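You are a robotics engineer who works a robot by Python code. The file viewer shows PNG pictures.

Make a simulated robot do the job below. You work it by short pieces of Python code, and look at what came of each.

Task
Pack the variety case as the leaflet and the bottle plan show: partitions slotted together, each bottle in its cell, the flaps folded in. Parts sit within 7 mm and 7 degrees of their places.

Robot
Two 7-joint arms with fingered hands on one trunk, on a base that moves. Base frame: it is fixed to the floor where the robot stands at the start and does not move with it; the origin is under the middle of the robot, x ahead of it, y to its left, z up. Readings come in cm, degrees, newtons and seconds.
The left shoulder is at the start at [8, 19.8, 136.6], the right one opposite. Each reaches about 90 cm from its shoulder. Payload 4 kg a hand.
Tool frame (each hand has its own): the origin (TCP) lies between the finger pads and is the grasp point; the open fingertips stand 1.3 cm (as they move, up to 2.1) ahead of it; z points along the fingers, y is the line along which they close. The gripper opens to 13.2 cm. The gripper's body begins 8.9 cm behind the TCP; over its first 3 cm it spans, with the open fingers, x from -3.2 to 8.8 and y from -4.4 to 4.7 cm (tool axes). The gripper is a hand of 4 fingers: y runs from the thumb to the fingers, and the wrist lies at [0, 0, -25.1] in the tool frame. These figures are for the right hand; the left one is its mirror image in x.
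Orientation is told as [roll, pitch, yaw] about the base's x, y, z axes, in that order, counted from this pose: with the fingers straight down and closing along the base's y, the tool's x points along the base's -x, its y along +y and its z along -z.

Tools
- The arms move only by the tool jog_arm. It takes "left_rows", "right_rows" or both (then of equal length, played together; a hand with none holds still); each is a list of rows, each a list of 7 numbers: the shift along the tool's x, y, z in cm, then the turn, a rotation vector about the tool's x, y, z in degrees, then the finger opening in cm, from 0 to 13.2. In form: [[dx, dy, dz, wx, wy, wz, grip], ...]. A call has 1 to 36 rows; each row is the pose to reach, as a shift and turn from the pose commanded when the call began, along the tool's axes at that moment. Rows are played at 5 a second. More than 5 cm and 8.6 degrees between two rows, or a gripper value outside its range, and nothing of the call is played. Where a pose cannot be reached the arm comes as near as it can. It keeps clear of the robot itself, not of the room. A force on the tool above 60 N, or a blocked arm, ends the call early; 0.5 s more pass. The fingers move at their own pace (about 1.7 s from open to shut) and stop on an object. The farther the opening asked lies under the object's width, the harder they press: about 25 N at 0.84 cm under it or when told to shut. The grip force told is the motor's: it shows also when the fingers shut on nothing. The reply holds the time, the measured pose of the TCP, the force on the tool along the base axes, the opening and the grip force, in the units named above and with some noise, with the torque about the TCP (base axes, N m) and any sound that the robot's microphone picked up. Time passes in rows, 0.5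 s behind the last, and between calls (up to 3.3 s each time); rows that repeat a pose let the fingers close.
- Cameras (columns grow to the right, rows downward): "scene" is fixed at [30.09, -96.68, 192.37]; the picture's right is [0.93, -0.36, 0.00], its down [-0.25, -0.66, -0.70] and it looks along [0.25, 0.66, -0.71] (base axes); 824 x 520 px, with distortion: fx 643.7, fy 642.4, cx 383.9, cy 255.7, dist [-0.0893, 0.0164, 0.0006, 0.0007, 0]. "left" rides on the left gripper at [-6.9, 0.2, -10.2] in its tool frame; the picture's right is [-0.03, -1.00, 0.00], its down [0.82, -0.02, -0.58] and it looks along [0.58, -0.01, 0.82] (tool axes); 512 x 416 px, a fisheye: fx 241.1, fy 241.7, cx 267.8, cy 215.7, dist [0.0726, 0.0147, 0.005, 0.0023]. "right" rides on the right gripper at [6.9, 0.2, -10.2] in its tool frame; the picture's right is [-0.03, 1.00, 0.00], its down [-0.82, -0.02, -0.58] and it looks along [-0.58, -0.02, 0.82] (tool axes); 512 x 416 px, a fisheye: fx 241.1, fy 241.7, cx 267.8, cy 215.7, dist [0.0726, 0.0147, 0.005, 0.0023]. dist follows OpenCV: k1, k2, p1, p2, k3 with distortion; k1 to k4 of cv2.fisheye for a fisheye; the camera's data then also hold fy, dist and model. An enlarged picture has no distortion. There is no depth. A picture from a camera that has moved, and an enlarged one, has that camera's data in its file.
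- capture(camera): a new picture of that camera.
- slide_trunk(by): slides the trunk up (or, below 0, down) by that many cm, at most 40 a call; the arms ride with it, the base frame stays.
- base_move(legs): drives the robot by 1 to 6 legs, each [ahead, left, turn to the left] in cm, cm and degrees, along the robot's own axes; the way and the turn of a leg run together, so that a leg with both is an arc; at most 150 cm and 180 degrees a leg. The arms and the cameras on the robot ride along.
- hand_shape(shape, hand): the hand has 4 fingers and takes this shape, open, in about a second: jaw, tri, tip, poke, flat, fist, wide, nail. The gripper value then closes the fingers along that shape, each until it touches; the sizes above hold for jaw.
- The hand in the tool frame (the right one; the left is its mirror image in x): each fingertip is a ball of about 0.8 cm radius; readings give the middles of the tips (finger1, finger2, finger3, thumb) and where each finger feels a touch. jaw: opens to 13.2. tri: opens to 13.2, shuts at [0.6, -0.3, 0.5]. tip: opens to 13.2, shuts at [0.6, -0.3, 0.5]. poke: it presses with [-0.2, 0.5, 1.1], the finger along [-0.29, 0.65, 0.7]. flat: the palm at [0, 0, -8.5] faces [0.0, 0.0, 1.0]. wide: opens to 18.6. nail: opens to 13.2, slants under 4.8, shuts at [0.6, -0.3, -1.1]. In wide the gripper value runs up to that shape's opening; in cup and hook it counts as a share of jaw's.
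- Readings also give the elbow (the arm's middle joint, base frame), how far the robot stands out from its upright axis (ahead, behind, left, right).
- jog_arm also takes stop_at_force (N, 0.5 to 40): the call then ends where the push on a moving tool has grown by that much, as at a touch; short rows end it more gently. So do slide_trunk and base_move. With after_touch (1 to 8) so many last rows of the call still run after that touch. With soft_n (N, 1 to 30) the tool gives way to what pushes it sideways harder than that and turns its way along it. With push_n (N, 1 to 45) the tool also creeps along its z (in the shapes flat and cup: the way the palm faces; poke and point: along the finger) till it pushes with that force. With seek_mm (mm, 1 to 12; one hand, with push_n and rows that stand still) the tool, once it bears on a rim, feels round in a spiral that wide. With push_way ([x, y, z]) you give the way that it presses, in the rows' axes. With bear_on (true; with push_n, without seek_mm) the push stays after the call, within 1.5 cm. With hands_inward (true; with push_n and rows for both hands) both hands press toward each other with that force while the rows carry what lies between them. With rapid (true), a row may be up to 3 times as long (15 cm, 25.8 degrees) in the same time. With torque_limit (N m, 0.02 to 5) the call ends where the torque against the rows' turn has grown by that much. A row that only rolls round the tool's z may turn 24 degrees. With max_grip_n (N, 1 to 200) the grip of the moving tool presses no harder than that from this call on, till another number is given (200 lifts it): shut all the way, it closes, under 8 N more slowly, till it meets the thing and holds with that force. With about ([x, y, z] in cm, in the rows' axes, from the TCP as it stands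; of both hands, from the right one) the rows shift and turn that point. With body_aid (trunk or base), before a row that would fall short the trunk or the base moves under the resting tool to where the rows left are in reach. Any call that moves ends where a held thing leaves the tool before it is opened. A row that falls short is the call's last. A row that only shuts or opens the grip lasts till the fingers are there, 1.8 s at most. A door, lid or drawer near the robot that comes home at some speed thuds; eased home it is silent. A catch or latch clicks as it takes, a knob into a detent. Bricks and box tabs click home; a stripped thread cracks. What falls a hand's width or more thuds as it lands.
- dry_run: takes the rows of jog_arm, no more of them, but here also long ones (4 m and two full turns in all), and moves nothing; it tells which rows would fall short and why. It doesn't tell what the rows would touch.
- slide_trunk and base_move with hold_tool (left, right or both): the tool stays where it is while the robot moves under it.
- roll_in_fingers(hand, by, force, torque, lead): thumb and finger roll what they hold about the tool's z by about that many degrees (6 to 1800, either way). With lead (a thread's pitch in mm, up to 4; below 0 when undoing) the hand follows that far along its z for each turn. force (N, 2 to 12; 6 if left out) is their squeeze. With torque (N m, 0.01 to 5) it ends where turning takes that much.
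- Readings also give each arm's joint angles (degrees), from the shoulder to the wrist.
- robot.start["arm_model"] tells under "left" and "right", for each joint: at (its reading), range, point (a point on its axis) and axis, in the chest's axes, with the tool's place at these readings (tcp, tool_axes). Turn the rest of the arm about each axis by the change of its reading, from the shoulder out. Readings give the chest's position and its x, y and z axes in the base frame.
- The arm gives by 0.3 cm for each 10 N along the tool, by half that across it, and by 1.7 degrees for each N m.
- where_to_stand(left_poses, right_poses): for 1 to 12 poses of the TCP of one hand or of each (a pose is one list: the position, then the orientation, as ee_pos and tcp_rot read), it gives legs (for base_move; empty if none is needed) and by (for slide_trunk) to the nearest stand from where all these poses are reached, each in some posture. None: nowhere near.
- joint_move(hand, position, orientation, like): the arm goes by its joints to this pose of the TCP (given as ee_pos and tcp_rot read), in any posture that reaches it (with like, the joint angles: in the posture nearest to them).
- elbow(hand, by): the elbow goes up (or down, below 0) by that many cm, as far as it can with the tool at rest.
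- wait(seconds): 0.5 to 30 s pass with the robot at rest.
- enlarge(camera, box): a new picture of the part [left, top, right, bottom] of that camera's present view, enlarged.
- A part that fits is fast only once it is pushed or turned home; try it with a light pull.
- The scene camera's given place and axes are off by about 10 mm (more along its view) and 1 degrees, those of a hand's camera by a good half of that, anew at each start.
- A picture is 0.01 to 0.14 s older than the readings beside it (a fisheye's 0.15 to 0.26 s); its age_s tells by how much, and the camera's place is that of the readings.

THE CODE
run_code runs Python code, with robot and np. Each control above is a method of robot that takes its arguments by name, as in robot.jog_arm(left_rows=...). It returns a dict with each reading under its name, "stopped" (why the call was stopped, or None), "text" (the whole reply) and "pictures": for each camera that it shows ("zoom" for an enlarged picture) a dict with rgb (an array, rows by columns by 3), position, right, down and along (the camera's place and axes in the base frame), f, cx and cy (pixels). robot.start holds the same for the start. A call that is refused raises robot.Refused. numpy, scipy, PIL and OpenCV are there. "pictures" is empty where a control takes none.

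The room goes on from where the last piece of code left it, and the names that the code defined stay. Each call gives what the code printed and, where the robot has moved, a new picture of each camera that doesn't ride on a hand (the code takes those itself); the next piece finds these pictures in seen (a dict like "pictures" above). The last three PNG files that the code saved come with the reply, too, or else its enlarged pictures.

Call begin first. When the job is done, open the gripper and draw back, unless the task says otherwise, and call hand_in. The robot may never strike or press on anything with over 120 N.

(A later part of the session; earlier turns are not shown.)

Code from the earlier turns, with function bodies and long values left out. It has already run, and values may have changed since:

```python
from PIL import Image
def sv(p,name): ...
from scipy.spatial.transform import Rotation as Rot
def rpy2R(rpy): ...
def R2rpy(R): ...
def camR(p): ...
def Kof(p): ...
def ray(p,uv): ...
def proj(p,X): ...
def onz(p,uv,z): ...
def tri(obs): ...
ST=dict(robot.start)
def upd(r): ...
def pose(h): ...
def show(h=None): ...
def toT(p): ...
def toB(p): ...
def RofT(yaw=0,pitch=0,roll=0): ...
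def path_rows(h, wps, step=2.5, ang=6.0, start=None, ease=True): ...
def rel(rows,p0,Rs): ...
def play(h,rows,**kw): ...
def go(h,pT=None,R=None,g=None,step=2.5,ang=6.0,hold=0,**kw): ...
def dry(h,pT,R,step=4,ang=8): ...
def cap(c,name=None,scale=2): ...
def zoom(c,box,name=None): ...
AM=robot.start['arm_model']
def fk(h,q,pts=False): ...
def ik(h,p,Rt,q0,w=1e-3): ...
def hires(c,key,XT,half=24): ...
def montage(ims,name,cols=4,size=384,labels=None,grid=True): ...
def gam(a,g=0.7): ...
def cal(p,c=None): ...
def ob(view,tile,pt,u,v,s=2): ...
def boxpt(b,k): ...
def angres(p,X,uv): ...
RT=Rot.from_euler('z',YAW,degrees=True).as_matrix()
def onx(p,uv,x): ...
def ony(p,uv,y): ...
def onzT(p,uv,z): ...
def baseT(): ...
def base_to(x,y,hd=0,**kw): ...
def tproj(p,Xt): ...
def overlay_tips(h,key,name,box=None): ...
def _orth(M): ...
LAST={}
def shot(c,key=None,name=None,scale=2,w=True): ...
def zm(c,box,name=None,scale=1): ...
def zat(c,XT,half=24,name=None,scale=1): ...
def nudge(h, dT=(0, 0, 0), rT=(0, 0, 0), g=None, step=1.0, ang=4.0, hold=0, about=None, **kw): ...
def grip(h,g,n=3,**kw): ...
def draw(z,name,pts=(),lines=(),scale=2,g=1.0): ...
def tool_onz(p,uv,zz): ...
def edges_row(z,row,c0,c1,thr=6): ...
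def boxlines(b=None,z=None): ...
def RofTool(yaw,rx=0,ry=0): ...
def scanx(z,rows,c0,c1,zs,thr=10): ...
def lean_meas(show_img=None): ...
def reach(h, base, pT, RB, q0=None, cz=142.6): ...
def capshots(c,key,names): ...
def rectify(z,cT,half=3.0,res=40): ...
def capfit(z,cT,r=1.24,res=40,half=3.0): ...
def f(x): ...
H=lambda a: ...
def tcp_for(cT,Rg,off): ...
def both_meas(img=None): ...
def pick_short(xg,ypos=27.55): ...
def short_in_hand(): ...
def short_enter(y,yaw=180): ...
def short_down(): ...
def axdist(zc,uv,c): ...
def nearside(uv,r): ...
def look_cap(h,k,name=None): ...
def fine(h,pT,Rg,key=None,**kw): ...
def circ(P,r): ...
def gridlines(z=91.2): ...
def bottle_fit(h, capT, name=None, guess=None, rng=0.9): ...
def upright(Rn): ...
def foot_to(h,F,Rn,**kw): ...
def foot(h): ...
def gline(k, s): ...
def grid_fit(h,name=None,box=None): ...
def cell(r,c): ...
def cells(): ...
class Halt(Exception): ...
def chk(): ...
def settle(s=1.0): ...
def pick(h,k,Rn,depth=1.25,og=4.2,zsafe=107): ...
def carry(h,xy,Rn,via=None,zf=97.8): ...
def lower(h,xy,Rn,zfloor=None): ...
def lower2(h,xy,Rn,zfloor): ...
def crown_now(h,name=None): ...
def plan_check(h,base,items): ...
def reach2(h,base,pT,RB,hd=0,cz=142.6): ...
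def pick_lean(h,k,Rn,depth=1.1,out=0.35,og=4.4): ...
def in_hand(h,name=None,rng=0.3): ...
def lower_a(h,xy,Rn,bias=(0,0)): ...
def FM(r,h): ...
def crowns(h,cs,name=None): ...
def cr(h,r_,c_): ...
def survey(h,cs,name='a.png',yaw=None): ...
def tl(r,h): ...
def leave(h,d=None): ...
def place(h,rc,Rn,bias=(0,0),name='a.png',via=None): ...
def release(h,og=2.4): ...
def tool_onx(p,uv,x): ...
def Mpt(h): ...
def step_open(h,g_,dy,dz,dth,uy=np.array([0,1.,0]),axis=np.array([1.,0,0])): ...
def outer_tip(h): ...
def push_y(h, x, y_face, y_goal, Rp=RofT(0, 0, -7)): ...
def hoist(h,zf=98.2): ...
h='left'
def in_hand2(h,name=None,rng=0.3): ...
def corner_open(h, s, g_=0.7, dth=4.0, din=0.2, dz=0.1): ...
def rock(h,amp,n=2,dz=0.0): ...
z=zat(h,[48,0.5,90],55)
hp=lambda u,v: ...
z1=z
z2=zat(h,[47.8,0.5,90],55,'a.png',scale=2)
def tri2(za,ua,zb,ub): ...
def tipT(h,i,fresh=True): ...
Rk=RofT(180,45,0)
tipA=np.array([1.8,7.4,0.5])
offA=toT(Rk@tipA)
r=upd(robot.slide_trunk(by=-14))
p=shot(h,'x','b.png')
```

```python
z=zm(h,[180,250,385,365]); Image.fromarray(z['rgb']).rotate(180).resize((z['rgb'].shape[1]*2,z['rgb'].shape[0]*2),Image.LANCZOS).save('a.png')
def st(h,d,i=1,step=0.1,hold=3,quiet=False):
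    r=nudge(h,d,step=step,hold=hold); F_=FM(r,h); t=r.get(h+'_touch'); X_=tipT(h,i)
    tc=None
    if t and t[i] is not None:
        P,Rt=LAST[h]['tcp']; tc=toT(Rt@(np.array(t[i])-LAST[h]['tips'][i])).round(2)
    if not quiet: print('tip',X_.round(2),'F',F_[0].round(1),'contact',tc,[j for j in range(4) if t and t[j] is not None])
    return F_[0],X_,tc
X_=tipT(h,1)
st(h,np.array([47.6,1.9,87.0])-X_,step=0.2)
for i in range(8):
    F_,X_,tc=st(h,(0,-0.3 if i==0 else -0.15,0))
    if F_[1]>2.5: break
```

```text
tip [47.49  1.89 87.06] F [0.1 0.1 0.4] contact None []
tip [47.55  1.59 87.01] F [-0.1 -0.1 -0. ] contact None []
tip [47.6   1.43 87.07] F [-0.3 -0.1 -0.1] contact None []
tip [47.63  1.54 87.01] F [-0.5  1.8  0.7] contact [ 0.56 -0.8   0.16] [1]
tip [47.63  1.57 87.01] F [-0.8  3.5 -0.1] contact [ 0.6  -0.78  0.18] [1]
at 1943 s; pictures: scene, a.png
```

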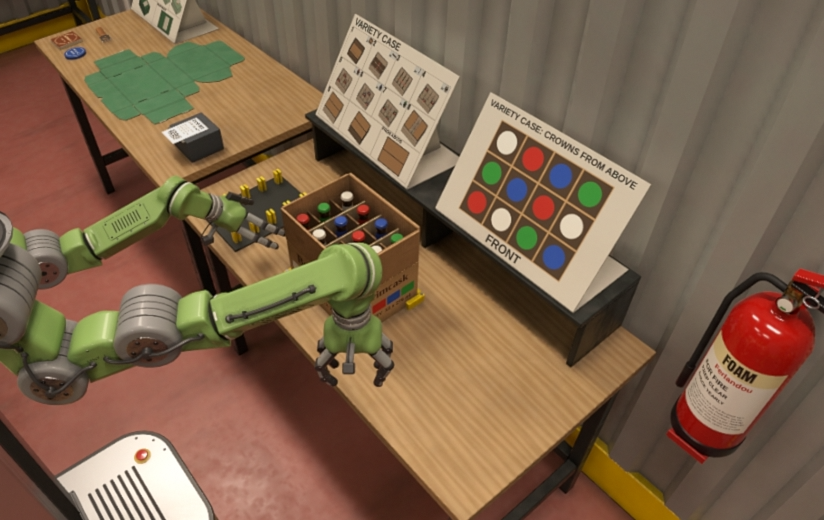

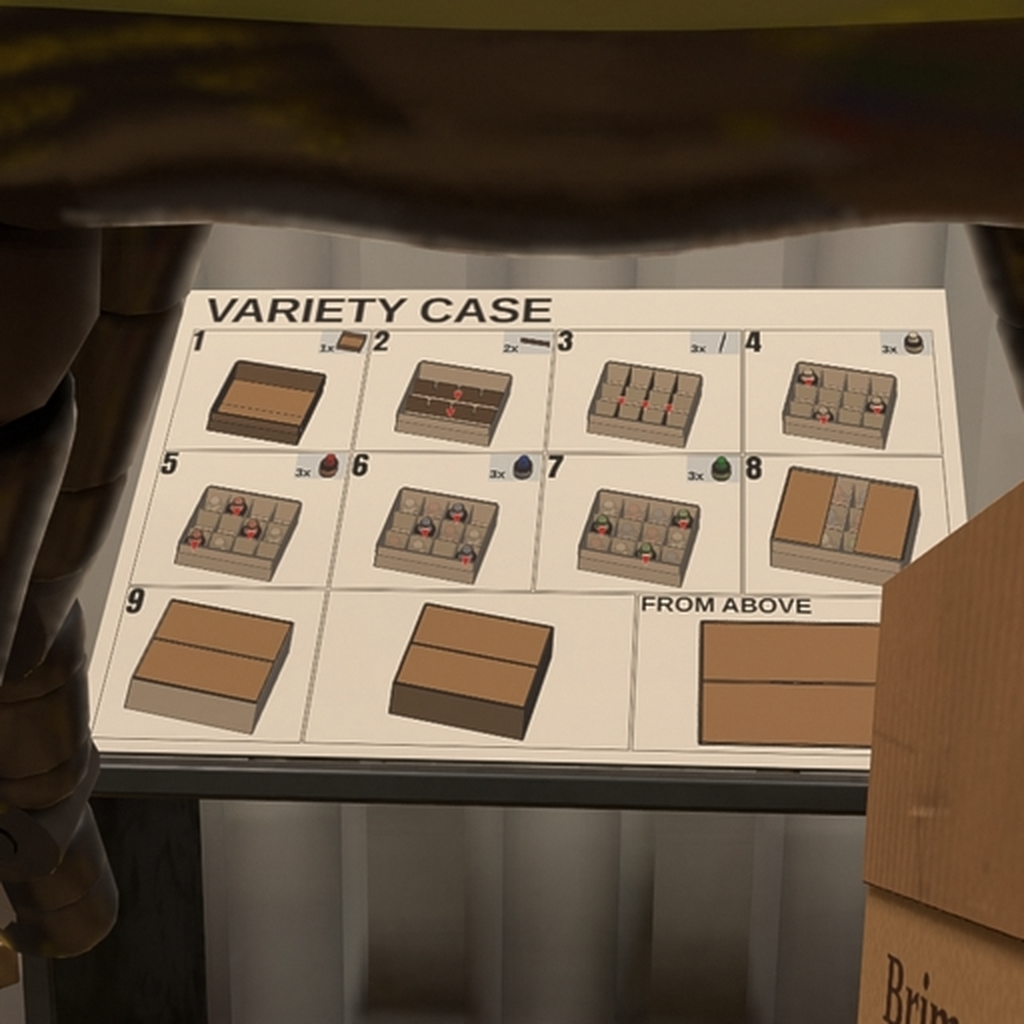

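```python
st(h,(0,0.08,0))
for i in range(5):
    F_,X_,tc=st(h,(0.12,0,0))
    if F_[0]<-4: break
p=shot(h,'x','b.png'); z=zat(h,[48.3,0.8,86.5],22,'a.png',scale=2)
```

```text
tip [47.56  1.44 87.06] F [-0.3  5.4 -0.5] contact [ 0.55 -0.54  0.17] [1]
tip [47.48  1.42 86.98] F [-1.7  5.9 -0.3] contact [ 0.62 -0.61  0.13] [1]
tip [47.8   1.32 86.94] F [-3.1  6.7  0.8] contact [ 0.29 -0.71  0.29] [1]
tip [47.84  1.35 86.98] F [-3.6  7.4  0.3] contact [ 0.44 -0.73  0.24] [1]
tip [47.85  1.34 86.99] F [-3.1  6.5  0.6] contact [ 0.34 -0.64  0.37] [1]
tip [47.94  1.43 86.95] F [-3.9  6.1  0. ] contact [ 0.35 -0.72  0.33] [1]
at 1954 s; pictures: scene, b.png, a.png
```

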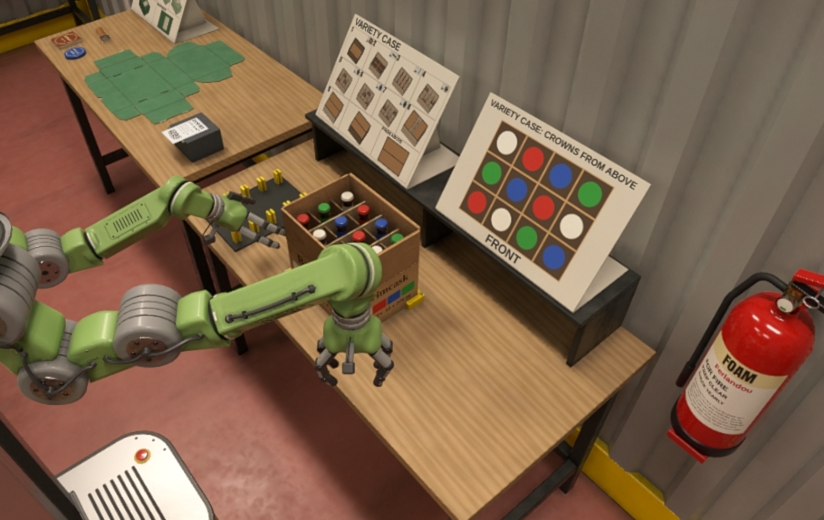

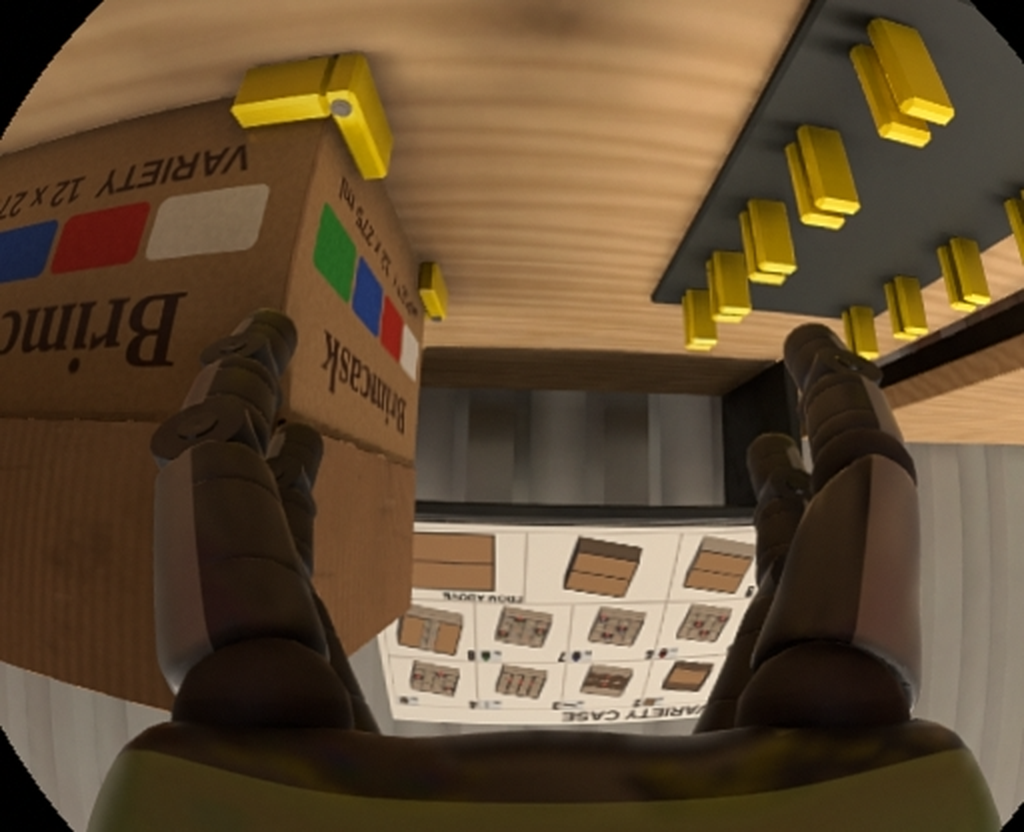

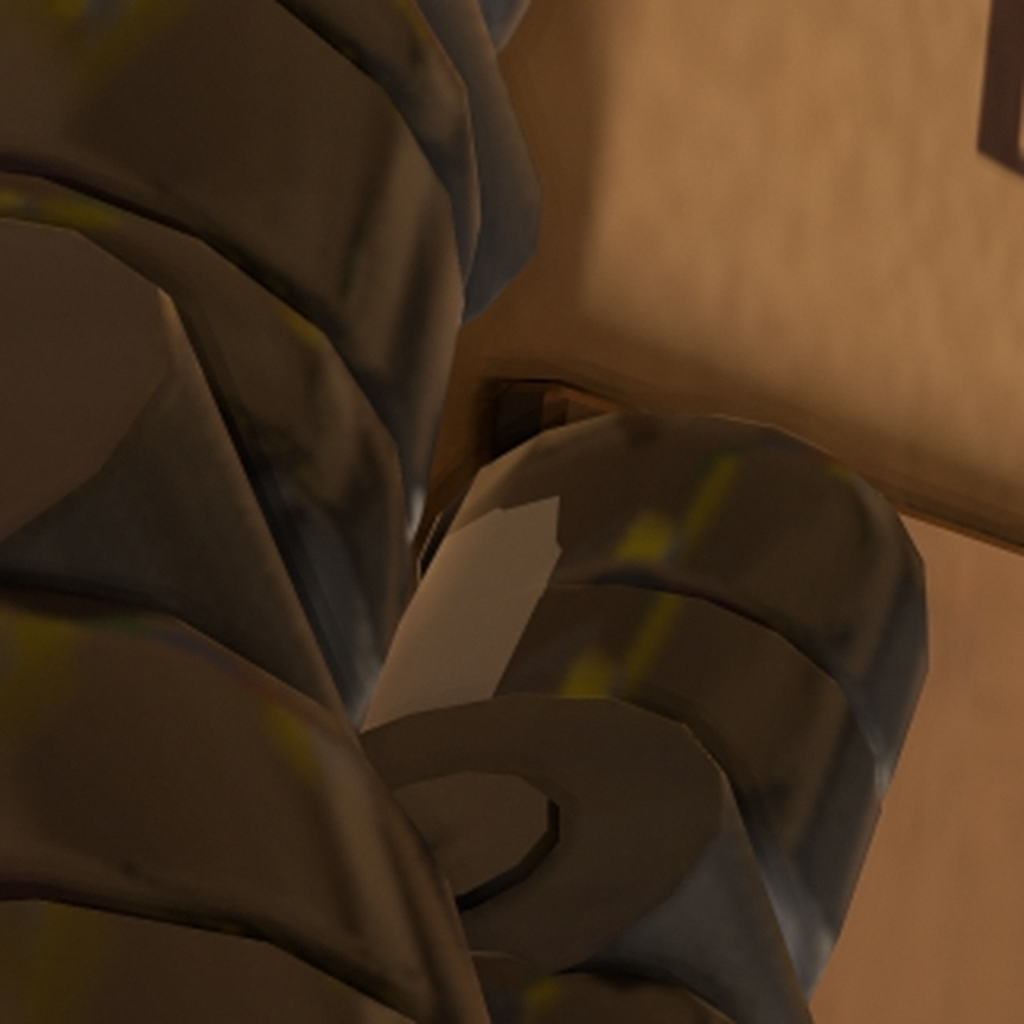

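```python
for i in range(5):
    F_,X_,tc=st(h,(0.04,0.2,0))
p=shot(h,'x','b.png'); z=zat(h,[48.3,0.8,86.5],22,'a.png',scale=2)
```

```text
tip [47.96  1.28 86.97] F [-3.   5.  -0.1] contact [ 0.19 -0.67  0.25] [1]
tip [48.18  1.51 87.08] F [-0.6  1.1 -0.3] contact [ 0.03 -0.94  0.16] [1]
tip [48.23  1.71 87.16] F [-0.   0.4  0.1] contact None []
tip [48.25  2.05 87.12] F [ 0.4  0.2 -0.1] contact None []
tip [48.31  2.19 87.03] F [ 0.2 -0.1 -0.4] contact None []
at 1964 s; pictures: scene, b.png, a.png
```

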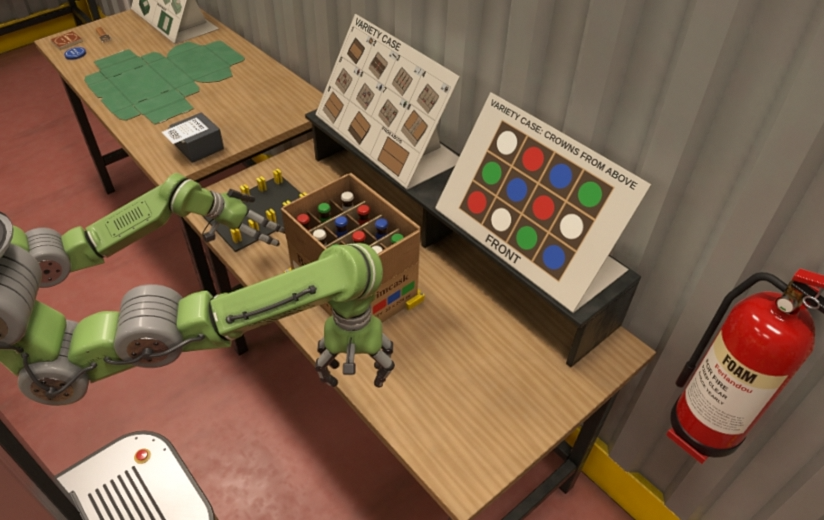

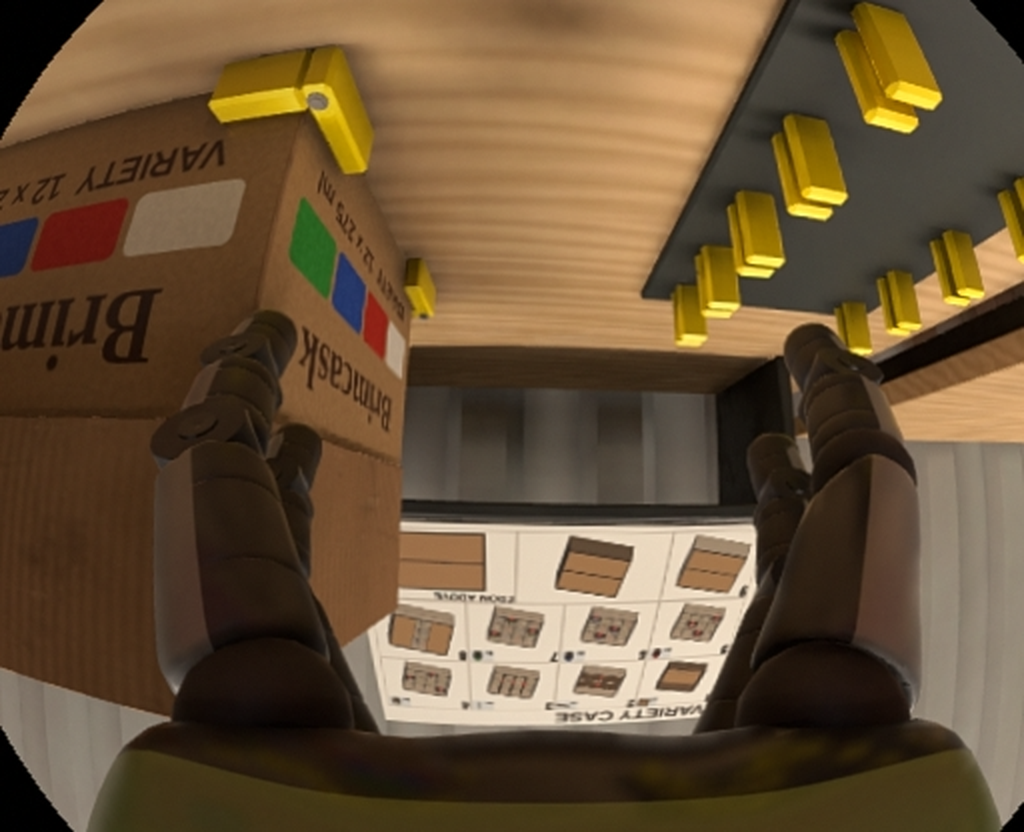

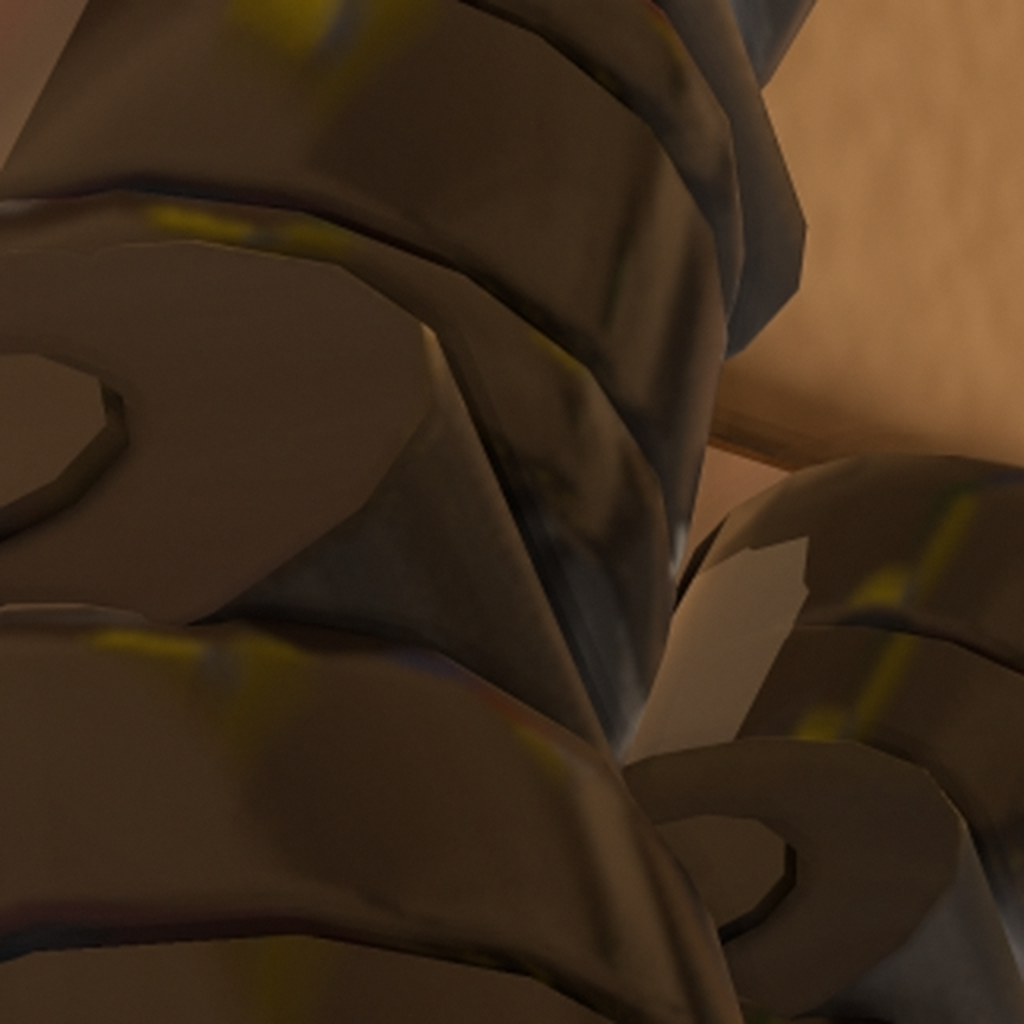

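```python
nudge(h,(-4,4,4),step=1.0)
r=upd(robot.hand_shape(shape='nail',hand='left')); print(r['text'][:1500])
ims=[]
for g_ in (6,4.5,3,1.5):
    r=grip(h,g_,n=4,max_grip_n=10); print(g_,r['left_fingertips'],r['left_width'])
    p=shot(h); ims.append(p['rgb'])
    if g_==4.5: z=zm(h,[150,110,390,290],'c.png',scale=2)
im=np.vstack([np.hstack(ims[:2]),np.hstack(ims[2:])]); Image.fromarray(gam(im,0.7)).save('a.png')
```

```text
clock: 1966.3
left_ee_pos: [35.92, 26.73, 90.04]
left_tcp_rot: [-0.2, 45.1, -161.0]
left_ft_force: [-0.1, 0.4, -0.7]
left_moment: [0.03, 0.02, -0.01]
left_width: 13.21
left_gripper_force: 0.0
left_shape: nail
left_fingertips: [[-1.8, 7.38, 0.53], [1.79, 7.38, 0.48], [1.82, -7.31, 0.66], [-1.92, -7.45, 0.49]]
left_joint angles: [-5.2, -21.6, 52.0, 81.4, 153.5, 79.0, 72.8]
left_elbow: [-9.84, 13.71, 99.83]
right_ee_pos: [46.19, -34.76, 99.53]
right_tcp_rot: [0.2, -0.1, 68.9]
right_ft_force: [-0.3, 0.3, 0.1]
right_moment: [0.0, 0.01, -0.01]
right_width: 5.96
right_gripper_force: 0.0
right_shape: jaw
right_fingertips: [[1.78, 3.65, 0.43], [-1.78, 3.74, 0.49], [-1.71, -3.85, 0.49], [1.71, -3.85, 0.57]]
right_joint angles: [30.8, 11.1, 87.6, 11.0, 125.0, 141.7, -45.9]
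right_elbow: [16.98, -28.6, 118.12]
trunk travel left (down, up): [-69.0, 15.0]
robot x, y, heading: [-16.22, -8.56, 19.1]
stands out: [63.9, 27.5, 27.5, 52.8]
chest position: [-15.98, -8.73, 128.28]
chest axes: [[0.9449, 0.3272, -0.0021], [-0.3272, 0.9449, 0.0008], [0.0023, 0.0, 1.0]]
6 [[-1.81, 3.75, -0.25], [1.76, 3.7, -0.29], [1.78, -3.82, -0.25], [-1.83, -3.83, -0.28]] 5.9
4.5 [[-1.74, 3.0, -1.09], [1.8, 2.95, -1.1], [1.86, -2.91, -1.08], [-1.79, -3.0, -1.11]] 4.39
3 [[-1.73, 2.27, -1.1], [1.77, 2.36, -1.11], [1.82, -2.31, -1.18], [-1.74, -2.24, -1.05]] 2.9
1.5 [[-1.78, 1.48, -1.0], [1.74, 1.55, -1.16], [1.82, -1.48, -0.97], [-1.81, -1.51, -1.04]] 1.48
at 1976 s; pictures: scene, c.png, a.png
```

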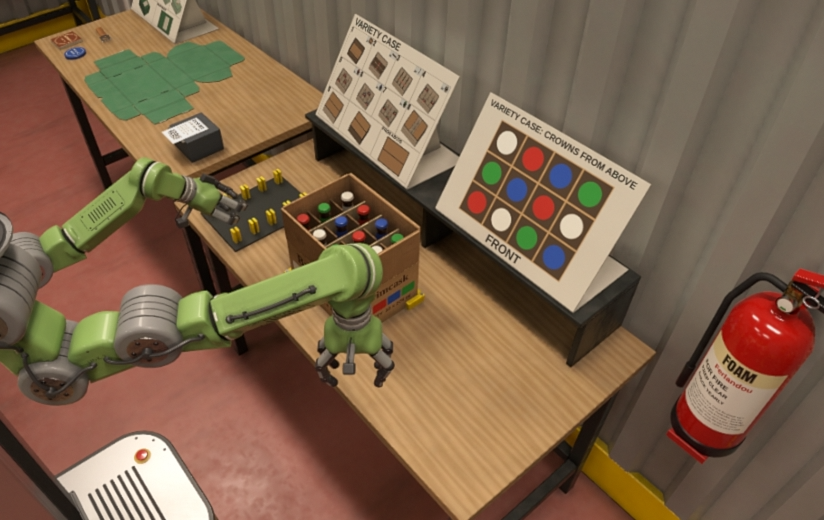

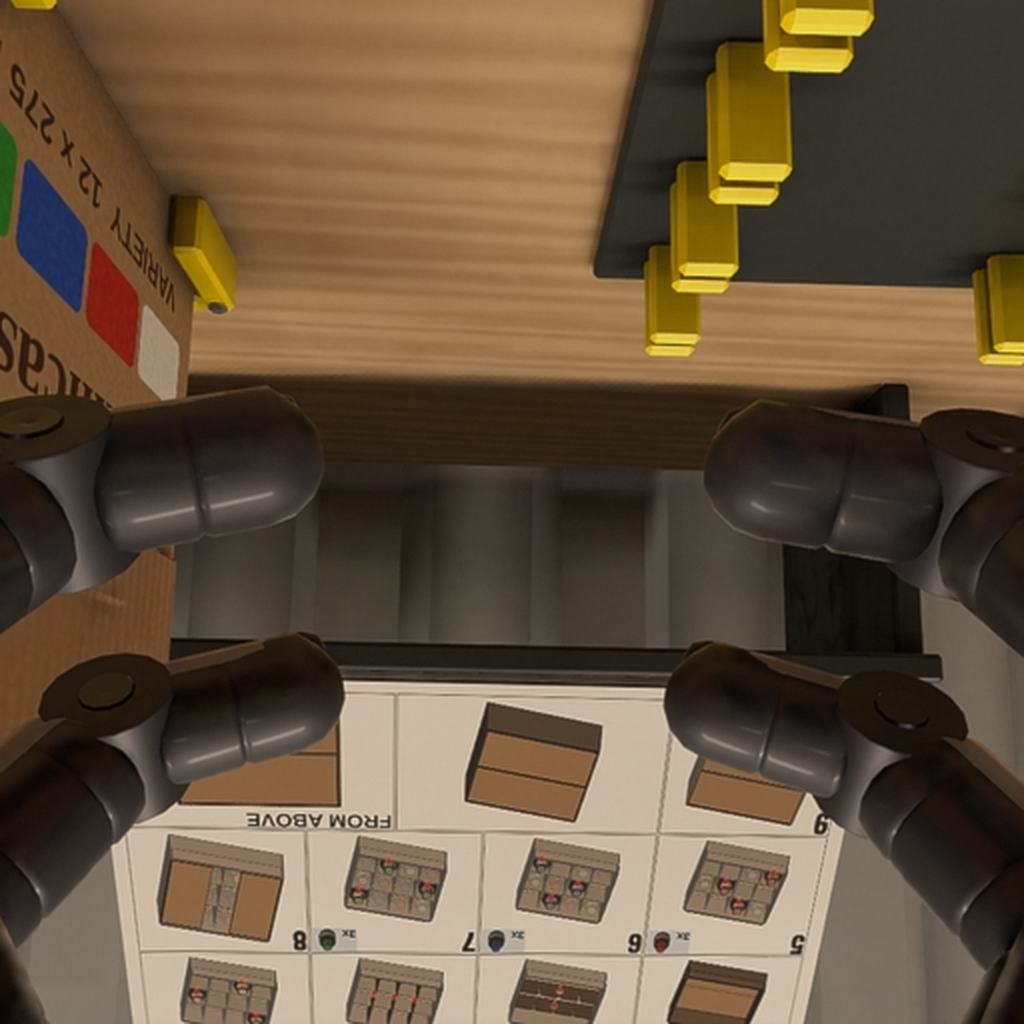

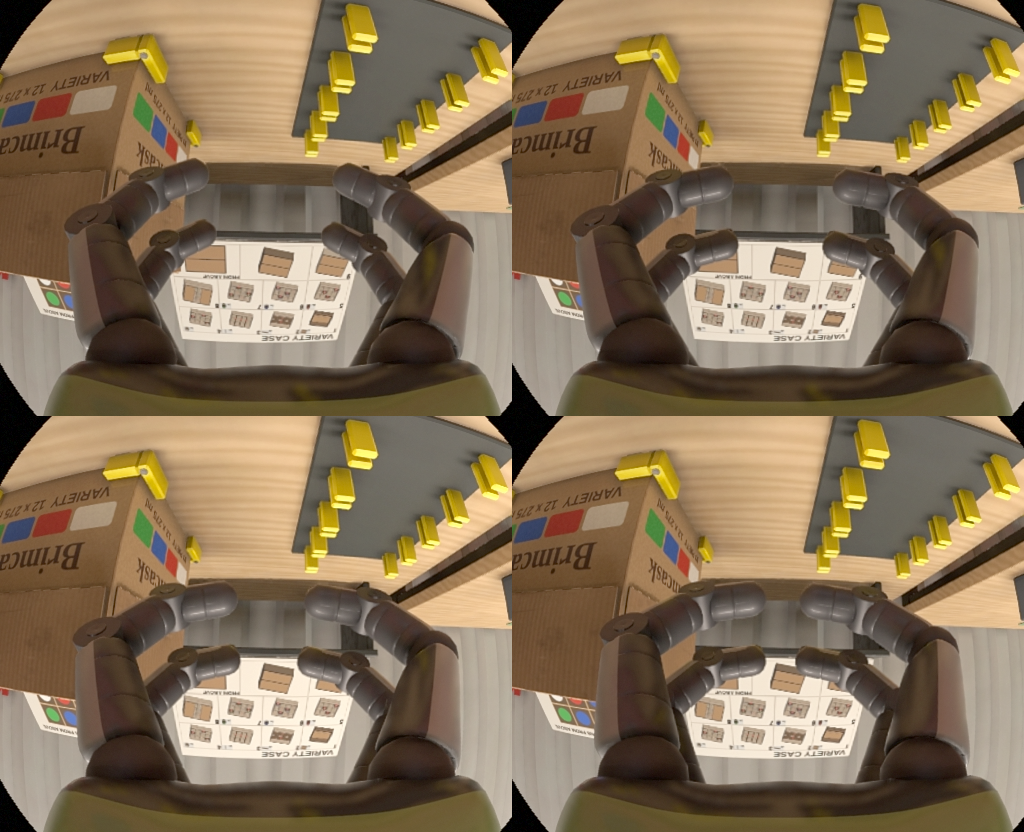

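```python
grip(h,13.2,n=8)
def slant(Rb,deg): return Rb@Rot.from_euler('x',-deg,degrees=True).as_matrix()
Rk2=slant(Rk,20); print(toT(Rk2[:,2]),toT(Rk2[:,1])); offA2=toT(Rk2@tipA)
print(dry(h,np.array([49.0,1.3,82.5])-offA2,Rk2) if False else '')
go(h,np.array([49.0,3.5,83])-offA2,Rk2,step=1.0,ang=4,stop_at_force=6); chk(); settle(0.6); show(h)
fine(h,np.array([49.0,1.9,82.5])-offA2,Rk2,step=0.3,stop_at_force=3); chk()
def ct(h,i):
    t=ST.get(h+'_touch'); 
    return None if not t or t[i] is None else (np.array(t[i])-np.array(ST[h+'_fingertips'][i])).round(2)
for i in range(9):
    F_,X_,tc=st(h,(0,-0.12,0)); print('   tool',ct(h,1))
    if F_[1]>2.0: break
for i in range(3):
    r=settle(0.5); print(ct(h,1),r.get('left_touch'))
p=shot(h,'x','b.png'); z=zat(h,X_,25,'a.png',scale=2)
```

```text
[ 0.66 -0.34 -0.66] [-0.24 -0.94  0.24]

!! off target by 7.98 cm 12.7 deg
left T [45.11 12.5  86.82] rpyT [  7.3  45.4 180. ] F [ 0.6  0.1 -0.7] M [-0.03  0.    0.04] w 13.2 gf 0.0 q [-1.5, -14.1, 44.8, 80.3, 165.0, 77.5, 66.4] stop None
tip [46.82  4.34 87.14] F [-0.1  0.   0.1] contact None []
   tool [ 0.11  0.96 -0.16]
tip [46.75  4.23 87.1 ] F [ 0.2  0.3 -0.2] contact None []
   tool [ 0.11  0.96 -0.16]
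tip [46.75  4.04 87.17] F [-0.3 -0.2  0.4] contact None []
   tool [ 0.11  0.96 -0.16]
tip [46.83  3.89 87.17] F [ 0.3 -0.2 -0.1] contact None []
   tool [ 0.11  0.96 -0.16]
tip [46.73  3.82 87.22] F [-0.1  0.1  0.2] contact None []
   tool [ 0.11  0.96 -0.16]
tip [46.81  3.65 87.17] F [-0.2 -0.2  0.1] contact None []
   tool [ 0.11  0.96 -0.16]
tip [46.73  3.56 87.15] F [0.  0.  0.1] contact None []
   tool [ 0.11  0.96 -0.16]
tip [46.73  3.47 87.19] F [ 0.1 -0.2  0. ] contact None []
   tool [ 0.11  0.96 -0.16]
tip [46.82  3.29 87.09] F [ 0.2 -0.3  0. ] contact None []
   tool [ 0.11  0.96 -0.16]
[ 0.11  0.96 -0.16] None
[ 0.11  0.96 -0.16] None
[ 0.11  0.96 -0.16] None
at 2001 s; pictures: scene, b.png, a.png
```

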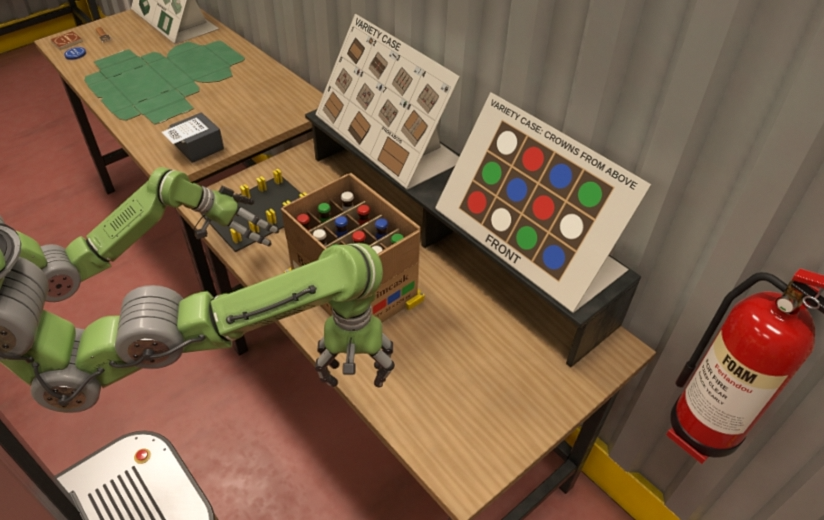

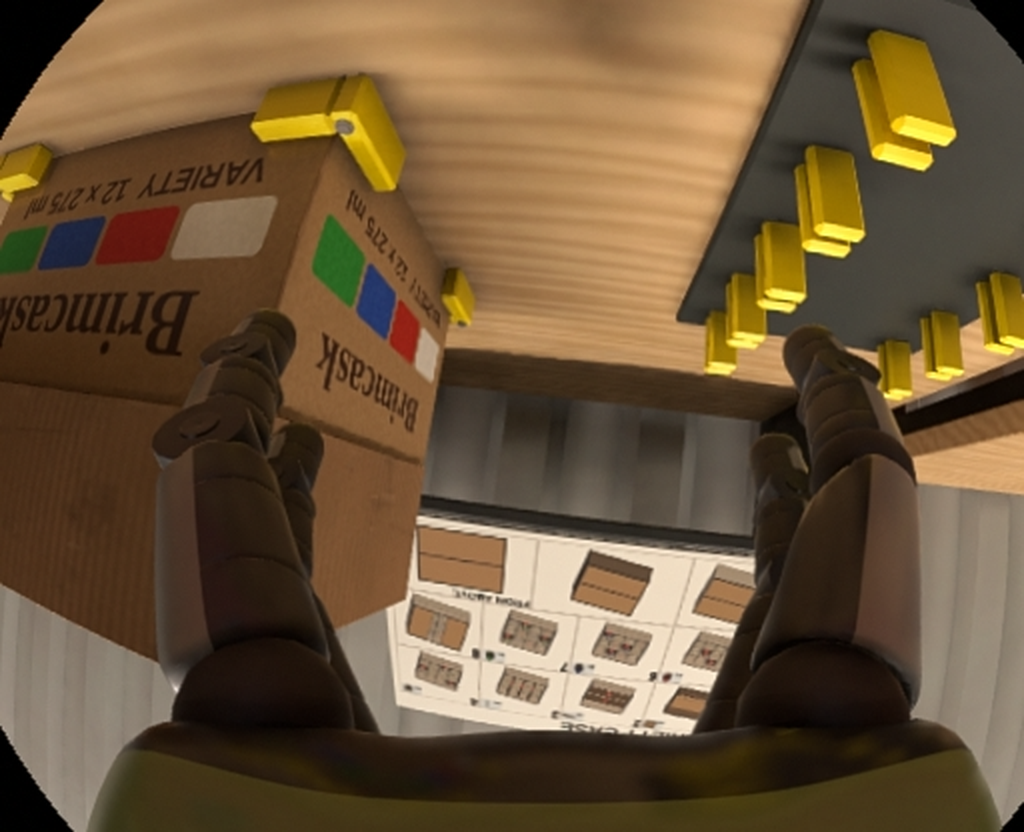

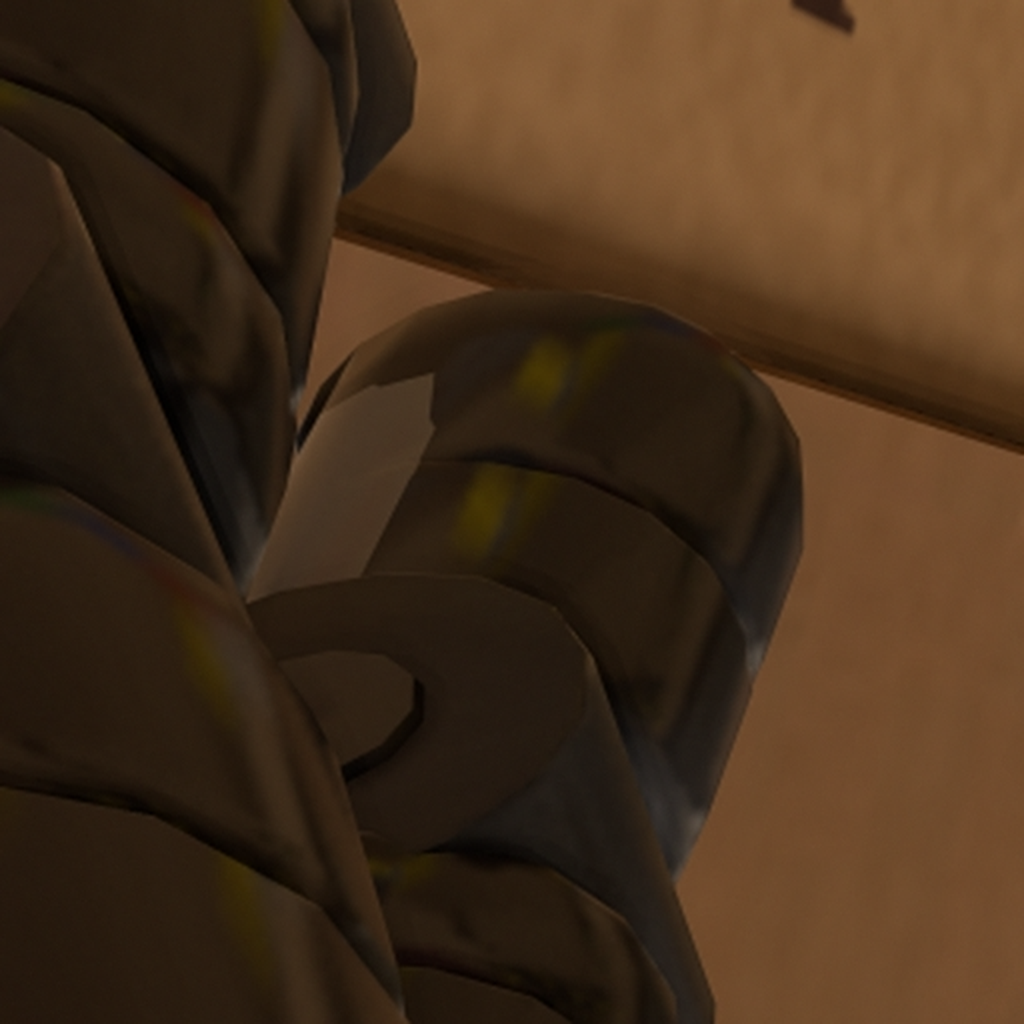

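```python
def upd(r):
    for k in ('left_touch','right_touch','left_mean force','right_mean force'):
        if k.split('_')[0]+'_ee_pos' in r: ST.pop(k,None)
    for k,v in r.items():
        if k not in('pictures',): ST[k]=v
    return r
_go=go
def go(h,pT=None,R=None,g=None,step=2.5,ang=6.0,hold=0,**kw):
    r=_go(h,pT,R,g,step,ang,hold,**kw)
    if pT is not None and not r['stopped'] and np.linalg.norm(toT(pose(h)[0])-np.array(pT))>0.8: raise Halt('fell short')
    return r
def solve(h,base,hd,cz,pT,RB,q0):
    Rh=Rot.from_euler('z',hd,degrees=True).as_matrix()
    return ik(h,Rh.T@(np.array(pT,float)-[base[0],base[1],cz]),Rh.T@RT.T@RB,np.array(q0,float))
def stand_eval(h,base,hd,cz,poses,q0):
    lo,hi=np.array(AM[h]['range']).T; worst=99; emax=0; Q=[]; q=np.array(q0,float)
    for pT,RB in poses:
        q,e=solve(h,base,hd,cz,pT,RB,q); Q.append(q.round(0)); emax=max(emax,e); worst=min(worst,np.minimum(q-lo,hi-q)[[0,3,4,5,6]].min())
    return emax,worst,Q
q0=ST['left_joint angles']
Rk2=slant(Rk,18); offA2=toT(Rk2@tipA)
poses=[(np.array([49,1.3,82.5])-offA2,Rk2)]+[(np.array([49.8,0.5+8.3*np.sin(np.radians(a)),95.5-8.3*np.cos(np.radians(a))])-offA2,Rk2) for a in (5,45,90,135,180,230)]
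for cz in (128,118):
    for b_ in [(-12,15),(-12,30),(-5,30),(-5,40),(0,45)]:
        e,w,Q=stand_eval('left',b_,0,cz,poses,[-25,0,45,70,140,80,90]); print(cz,b_,'%.2f %.0f'%(e,w),Q[0],Q[3],Q[5])
```

```text
128 (-12, 15) 0.00 0 [-27.  -3.  32.  66. 163.  54.  96.] [-17.  -6.  36.  87. 162.  84.  76.] [-28.   3.  43.  82. 149.  96.  80.]
128 (-12, 30) 0.00 13 [-43.  19.  20.  48. 147.  50. 121.] [-35.   4.  41.  66. 150.  76.  97.] [-43.  19.  42.  57. 141.  85.  99.]
128 (-5, 30) 0.00 20 [-49.   6.  27.  59. 141.  58. 124.] [-41.  -8.  46.  77. 144.  81. 100.] [-49.   7.  49.  66. 134.  93. 100.]
128 (-5, 40) 0.00 26 [-56.  30.  13.  41. 133.  53. 140.] [-50.   9.  37.  65. 137.  80. 110.] [-56.  28.  35.  52. 131.  87. 112.]
128 (0, 45) 0.00 22 [-63.  39.   7.  35. 126.  55. 150.] [-59.  12.  34.  64. 130.  83. 117.] [-63.  33.  30.  49. 126.  88. 118.]
118 (-12, 15) 0.00 6 [-27.  -6.  42.  74. 157.  73.  89.] [-17.  -8.  57.  80. 156.  99.  71.] [-28.   5.  62.  69. 143. 109.  74.]
118 (-12, 30) 0.00 18 [-43.  15.  33.  57. 145.  69. 109.] [-35.   7.  50.  67. 144.  93.  88.] [-43.  26.  49.  54. 136.  99.  91.]
118 (-5, 30) 0.00 24 [-49.   3.  38.  67. 139.  76. 112.] [-41.  -5.  56.  78. 138.  99.  90.] [-49.  14.  57.  62. 128. 107.  90.]
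118 (-5, 40) 0.00 30 [-56.  23.  27.  50. 134.  71. 124.] [-50.  12.  47.  65. 132.  95. 100.] [-56.  34.  42.  48. 127.  99. 102.]
118 (0, 45) 0.00 31 [-63.  29.  23.  46. 128.  73. 132.] [-59.  15.  45.  63. 126.  97. 106.] [-63.  39.  38.  45. 122.  99. 109.]
at 2001 s; pictures: none, as the robot has not moved
```

```python
b_,_=baseT()
go('right',[b_[0]+43,b_[1]-47,110],None,step=2.0); chk()
go(h,np.array([44,6,90])-offA,Rk,step=1.2); chk()
base_to(-8,32,hold_tool='left'); chk(); settle(1.0); show()
go(h,np.array([49.0,3.5,83])-offA2,Rk2,step=1.0,ang=4,stop_at_force=6); chk(); settle(0.6); show(h)
fine(h,np.array([49.0,1.9,82.5])-offA2,Rk2,step=0.3,stop_at_force=3); chk()
for i in range(9):
    F_,X_,tc=st(h,(0,-0.12,0)); print('   tool',ct(h,1))
    if F_[1]>2.0: break
for i in range(3):
    r=settle(0.5); print(ct(h,1),r.get('left_touch'))
p=shot(h,'x','b.png'); z=zat(h,X_,25,'a.png',scale=2)
```

```text
!! off target by 7.38 cm 0.0 deg
Traceback (most recent call last):
  File "code176", line 2, in <module>
    go('right',[b_[0]+43,b_[1]-47,110],None,step=2.0); chk()
    ~~^^^^^^^^^^^^^^^^^^^^^^^^^^^^^^^^^^^^^^^^^^^^^^^
  File "code175", line 10, in go
    if pT is not None and not r['stopped'] and np.linalg.norm(toT(pose(h)[0])-np.array(pT))>0.8: raise Halt('fell short')
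                                                                                                 ^^^^^^^^^^^^^^^^^^^^^^^^
Halt: fell short
at 2002 s; pictures: scene
```

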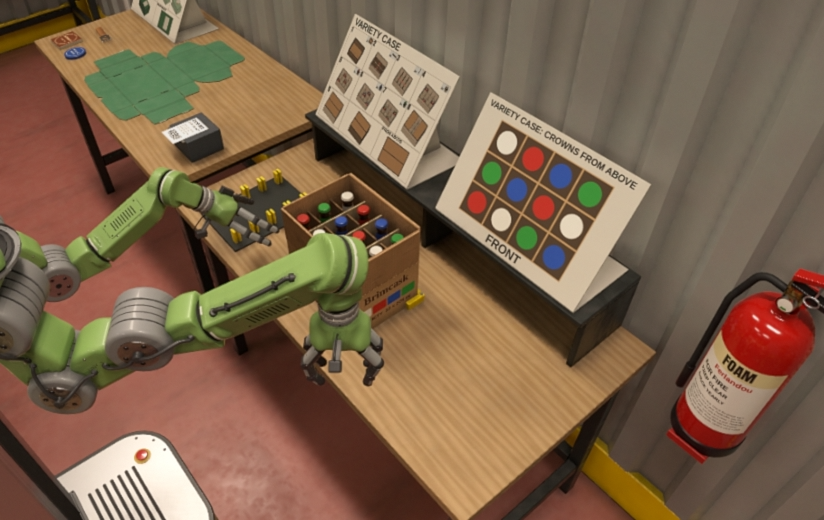

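```python
show('right'); b_,_=baseT()
go('right',[b_[0]+36,b_[1]-62,104],RofT(20,0,0),step=2.0); chk(); show('right')
go(h,np.array([44,6,90])-offA,Rk,step=1.2); chk()
base_to(-8,32,hold_tool='left'); chk(); settle(1.0); show()
go(h,np.array([49.0,3.5,83])-offA2,Rk2,step=1.0,ang=4,stop_at_force=6); chk(); settle(0.6); show(h)
fine(h,np.array([49.0,1.9,82.5])-offA2,Rk2,step=0.3,stop_at_force=3); chk()
for i in range(9):
    F_,X_,tc=st(h,(0,-0.12,0)); print('   tool',ct(h,1))
    if F_[1]>2.0: break
for i in range(3):
    r=settle(0.5); print(ct(h,1),r.get('left_touch'))
p=shot(h,'x','b.png'); z=zat(h,X_,25,'a.png',scale=2)
```

```text
right T [ 29.27 -49.   104.1 ] rpyT [ 0.2 -0.1 49.8] F [-0.5 -0.   1. ] M [0.   0.01 0.03] w 5.96 gf 0.1 q [33.8, 13.5, 96.7, 7.2, 108.6, 161.1, -65.2] stop None
right T [ 17.94 -65.31 104.32] rpyT [ 0.2 -0.1 19.9] F [0.8 0.6 0.2] M [-0.   -0.01 -0.03] w 5.96 gf 0.1 q [56.6, 24.5, 82.4, 10.4, 108.7, 161.0, -57.9] stop None
base (array([-8.09, 32.34]), np.float64(0.20857767241006542))
left T [42.18 13.99 89.23] rpyT [   0.2   45.1 -179.6] F [ 0.5  0.  -0.5] M [0.03 0.01 0.  ] w 13.2 gf 0.0 q [-57.4, 14.5, 18.4, 82.4, 109.8, 105.9, 106.4] stop None
right T [ 28.14 -29.3  104.23] rpyT [ 0.1  0.  20.2] F [-0.7 -0.8  0.8] M [ 0.    0.01 -0.02] w 5.96 gf 0.0 q [56.4, 24.4, 82.7, 10.2, 108.6, 161.0, -57.9] stop None
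left T [48.96 10.86 80.38] rpyT [ 17.5  45.  179.9] F [ 0.7 -0.4  0.6] M [ 0.01 -0.    0.02] w 13.2 gf 0.1 q [-46.5, 19.2, 6.8, 73.0, 142.8, 64.5, 116.2] stop None
tip [49.13  1.78 82.43] F [ 0.1  0.2 -0.2] contact None []
   tool None
tip [49.17  1.61 82.4 ] F [ 0.3  0.4 -0.4] contact None []
   tool None
tip [49.17  1.62 82.4 ] F [-0.1 -0.1 -0.1] contact None []
   tool None
tip [49.23  1.41 82.6 ] F [ 0.1 -0.3 -0.1] contact None []
   tool None
tip [49.11  1.21 82.58] F [-0.1 -0.3 -0. ] contact None []
   tool None
tip [49.15  1.16 82.58] F [-0.  -0.1  0. ] contact None []
   tool None
tip [49.19  1.11 82.5 ] F [-0.1  1.5  0.3] contact [ 0.14 -0.77 -0.35] [1]
   tool [-0.15  0.65  0.64]
tip [49.12  1.1  82.43] F [-0.4  3.9 -0.1] contact [ 0.25 -0.85 -0.3 ] [1]
   tool [-0.08  0.51  0.69]
[-0.02  0.67  0.73] [None, [1.76, 8.0, 1.23], None, None]
[-0.22  0.78  0.64] [None, [1.55, 8.06, 1.25], None, None]
[-0.1   0.65  0.58] [None, [1.67, 7.93, 1.19], None, None]
at 2039 s; pictures: scene, b.png, a.png
```

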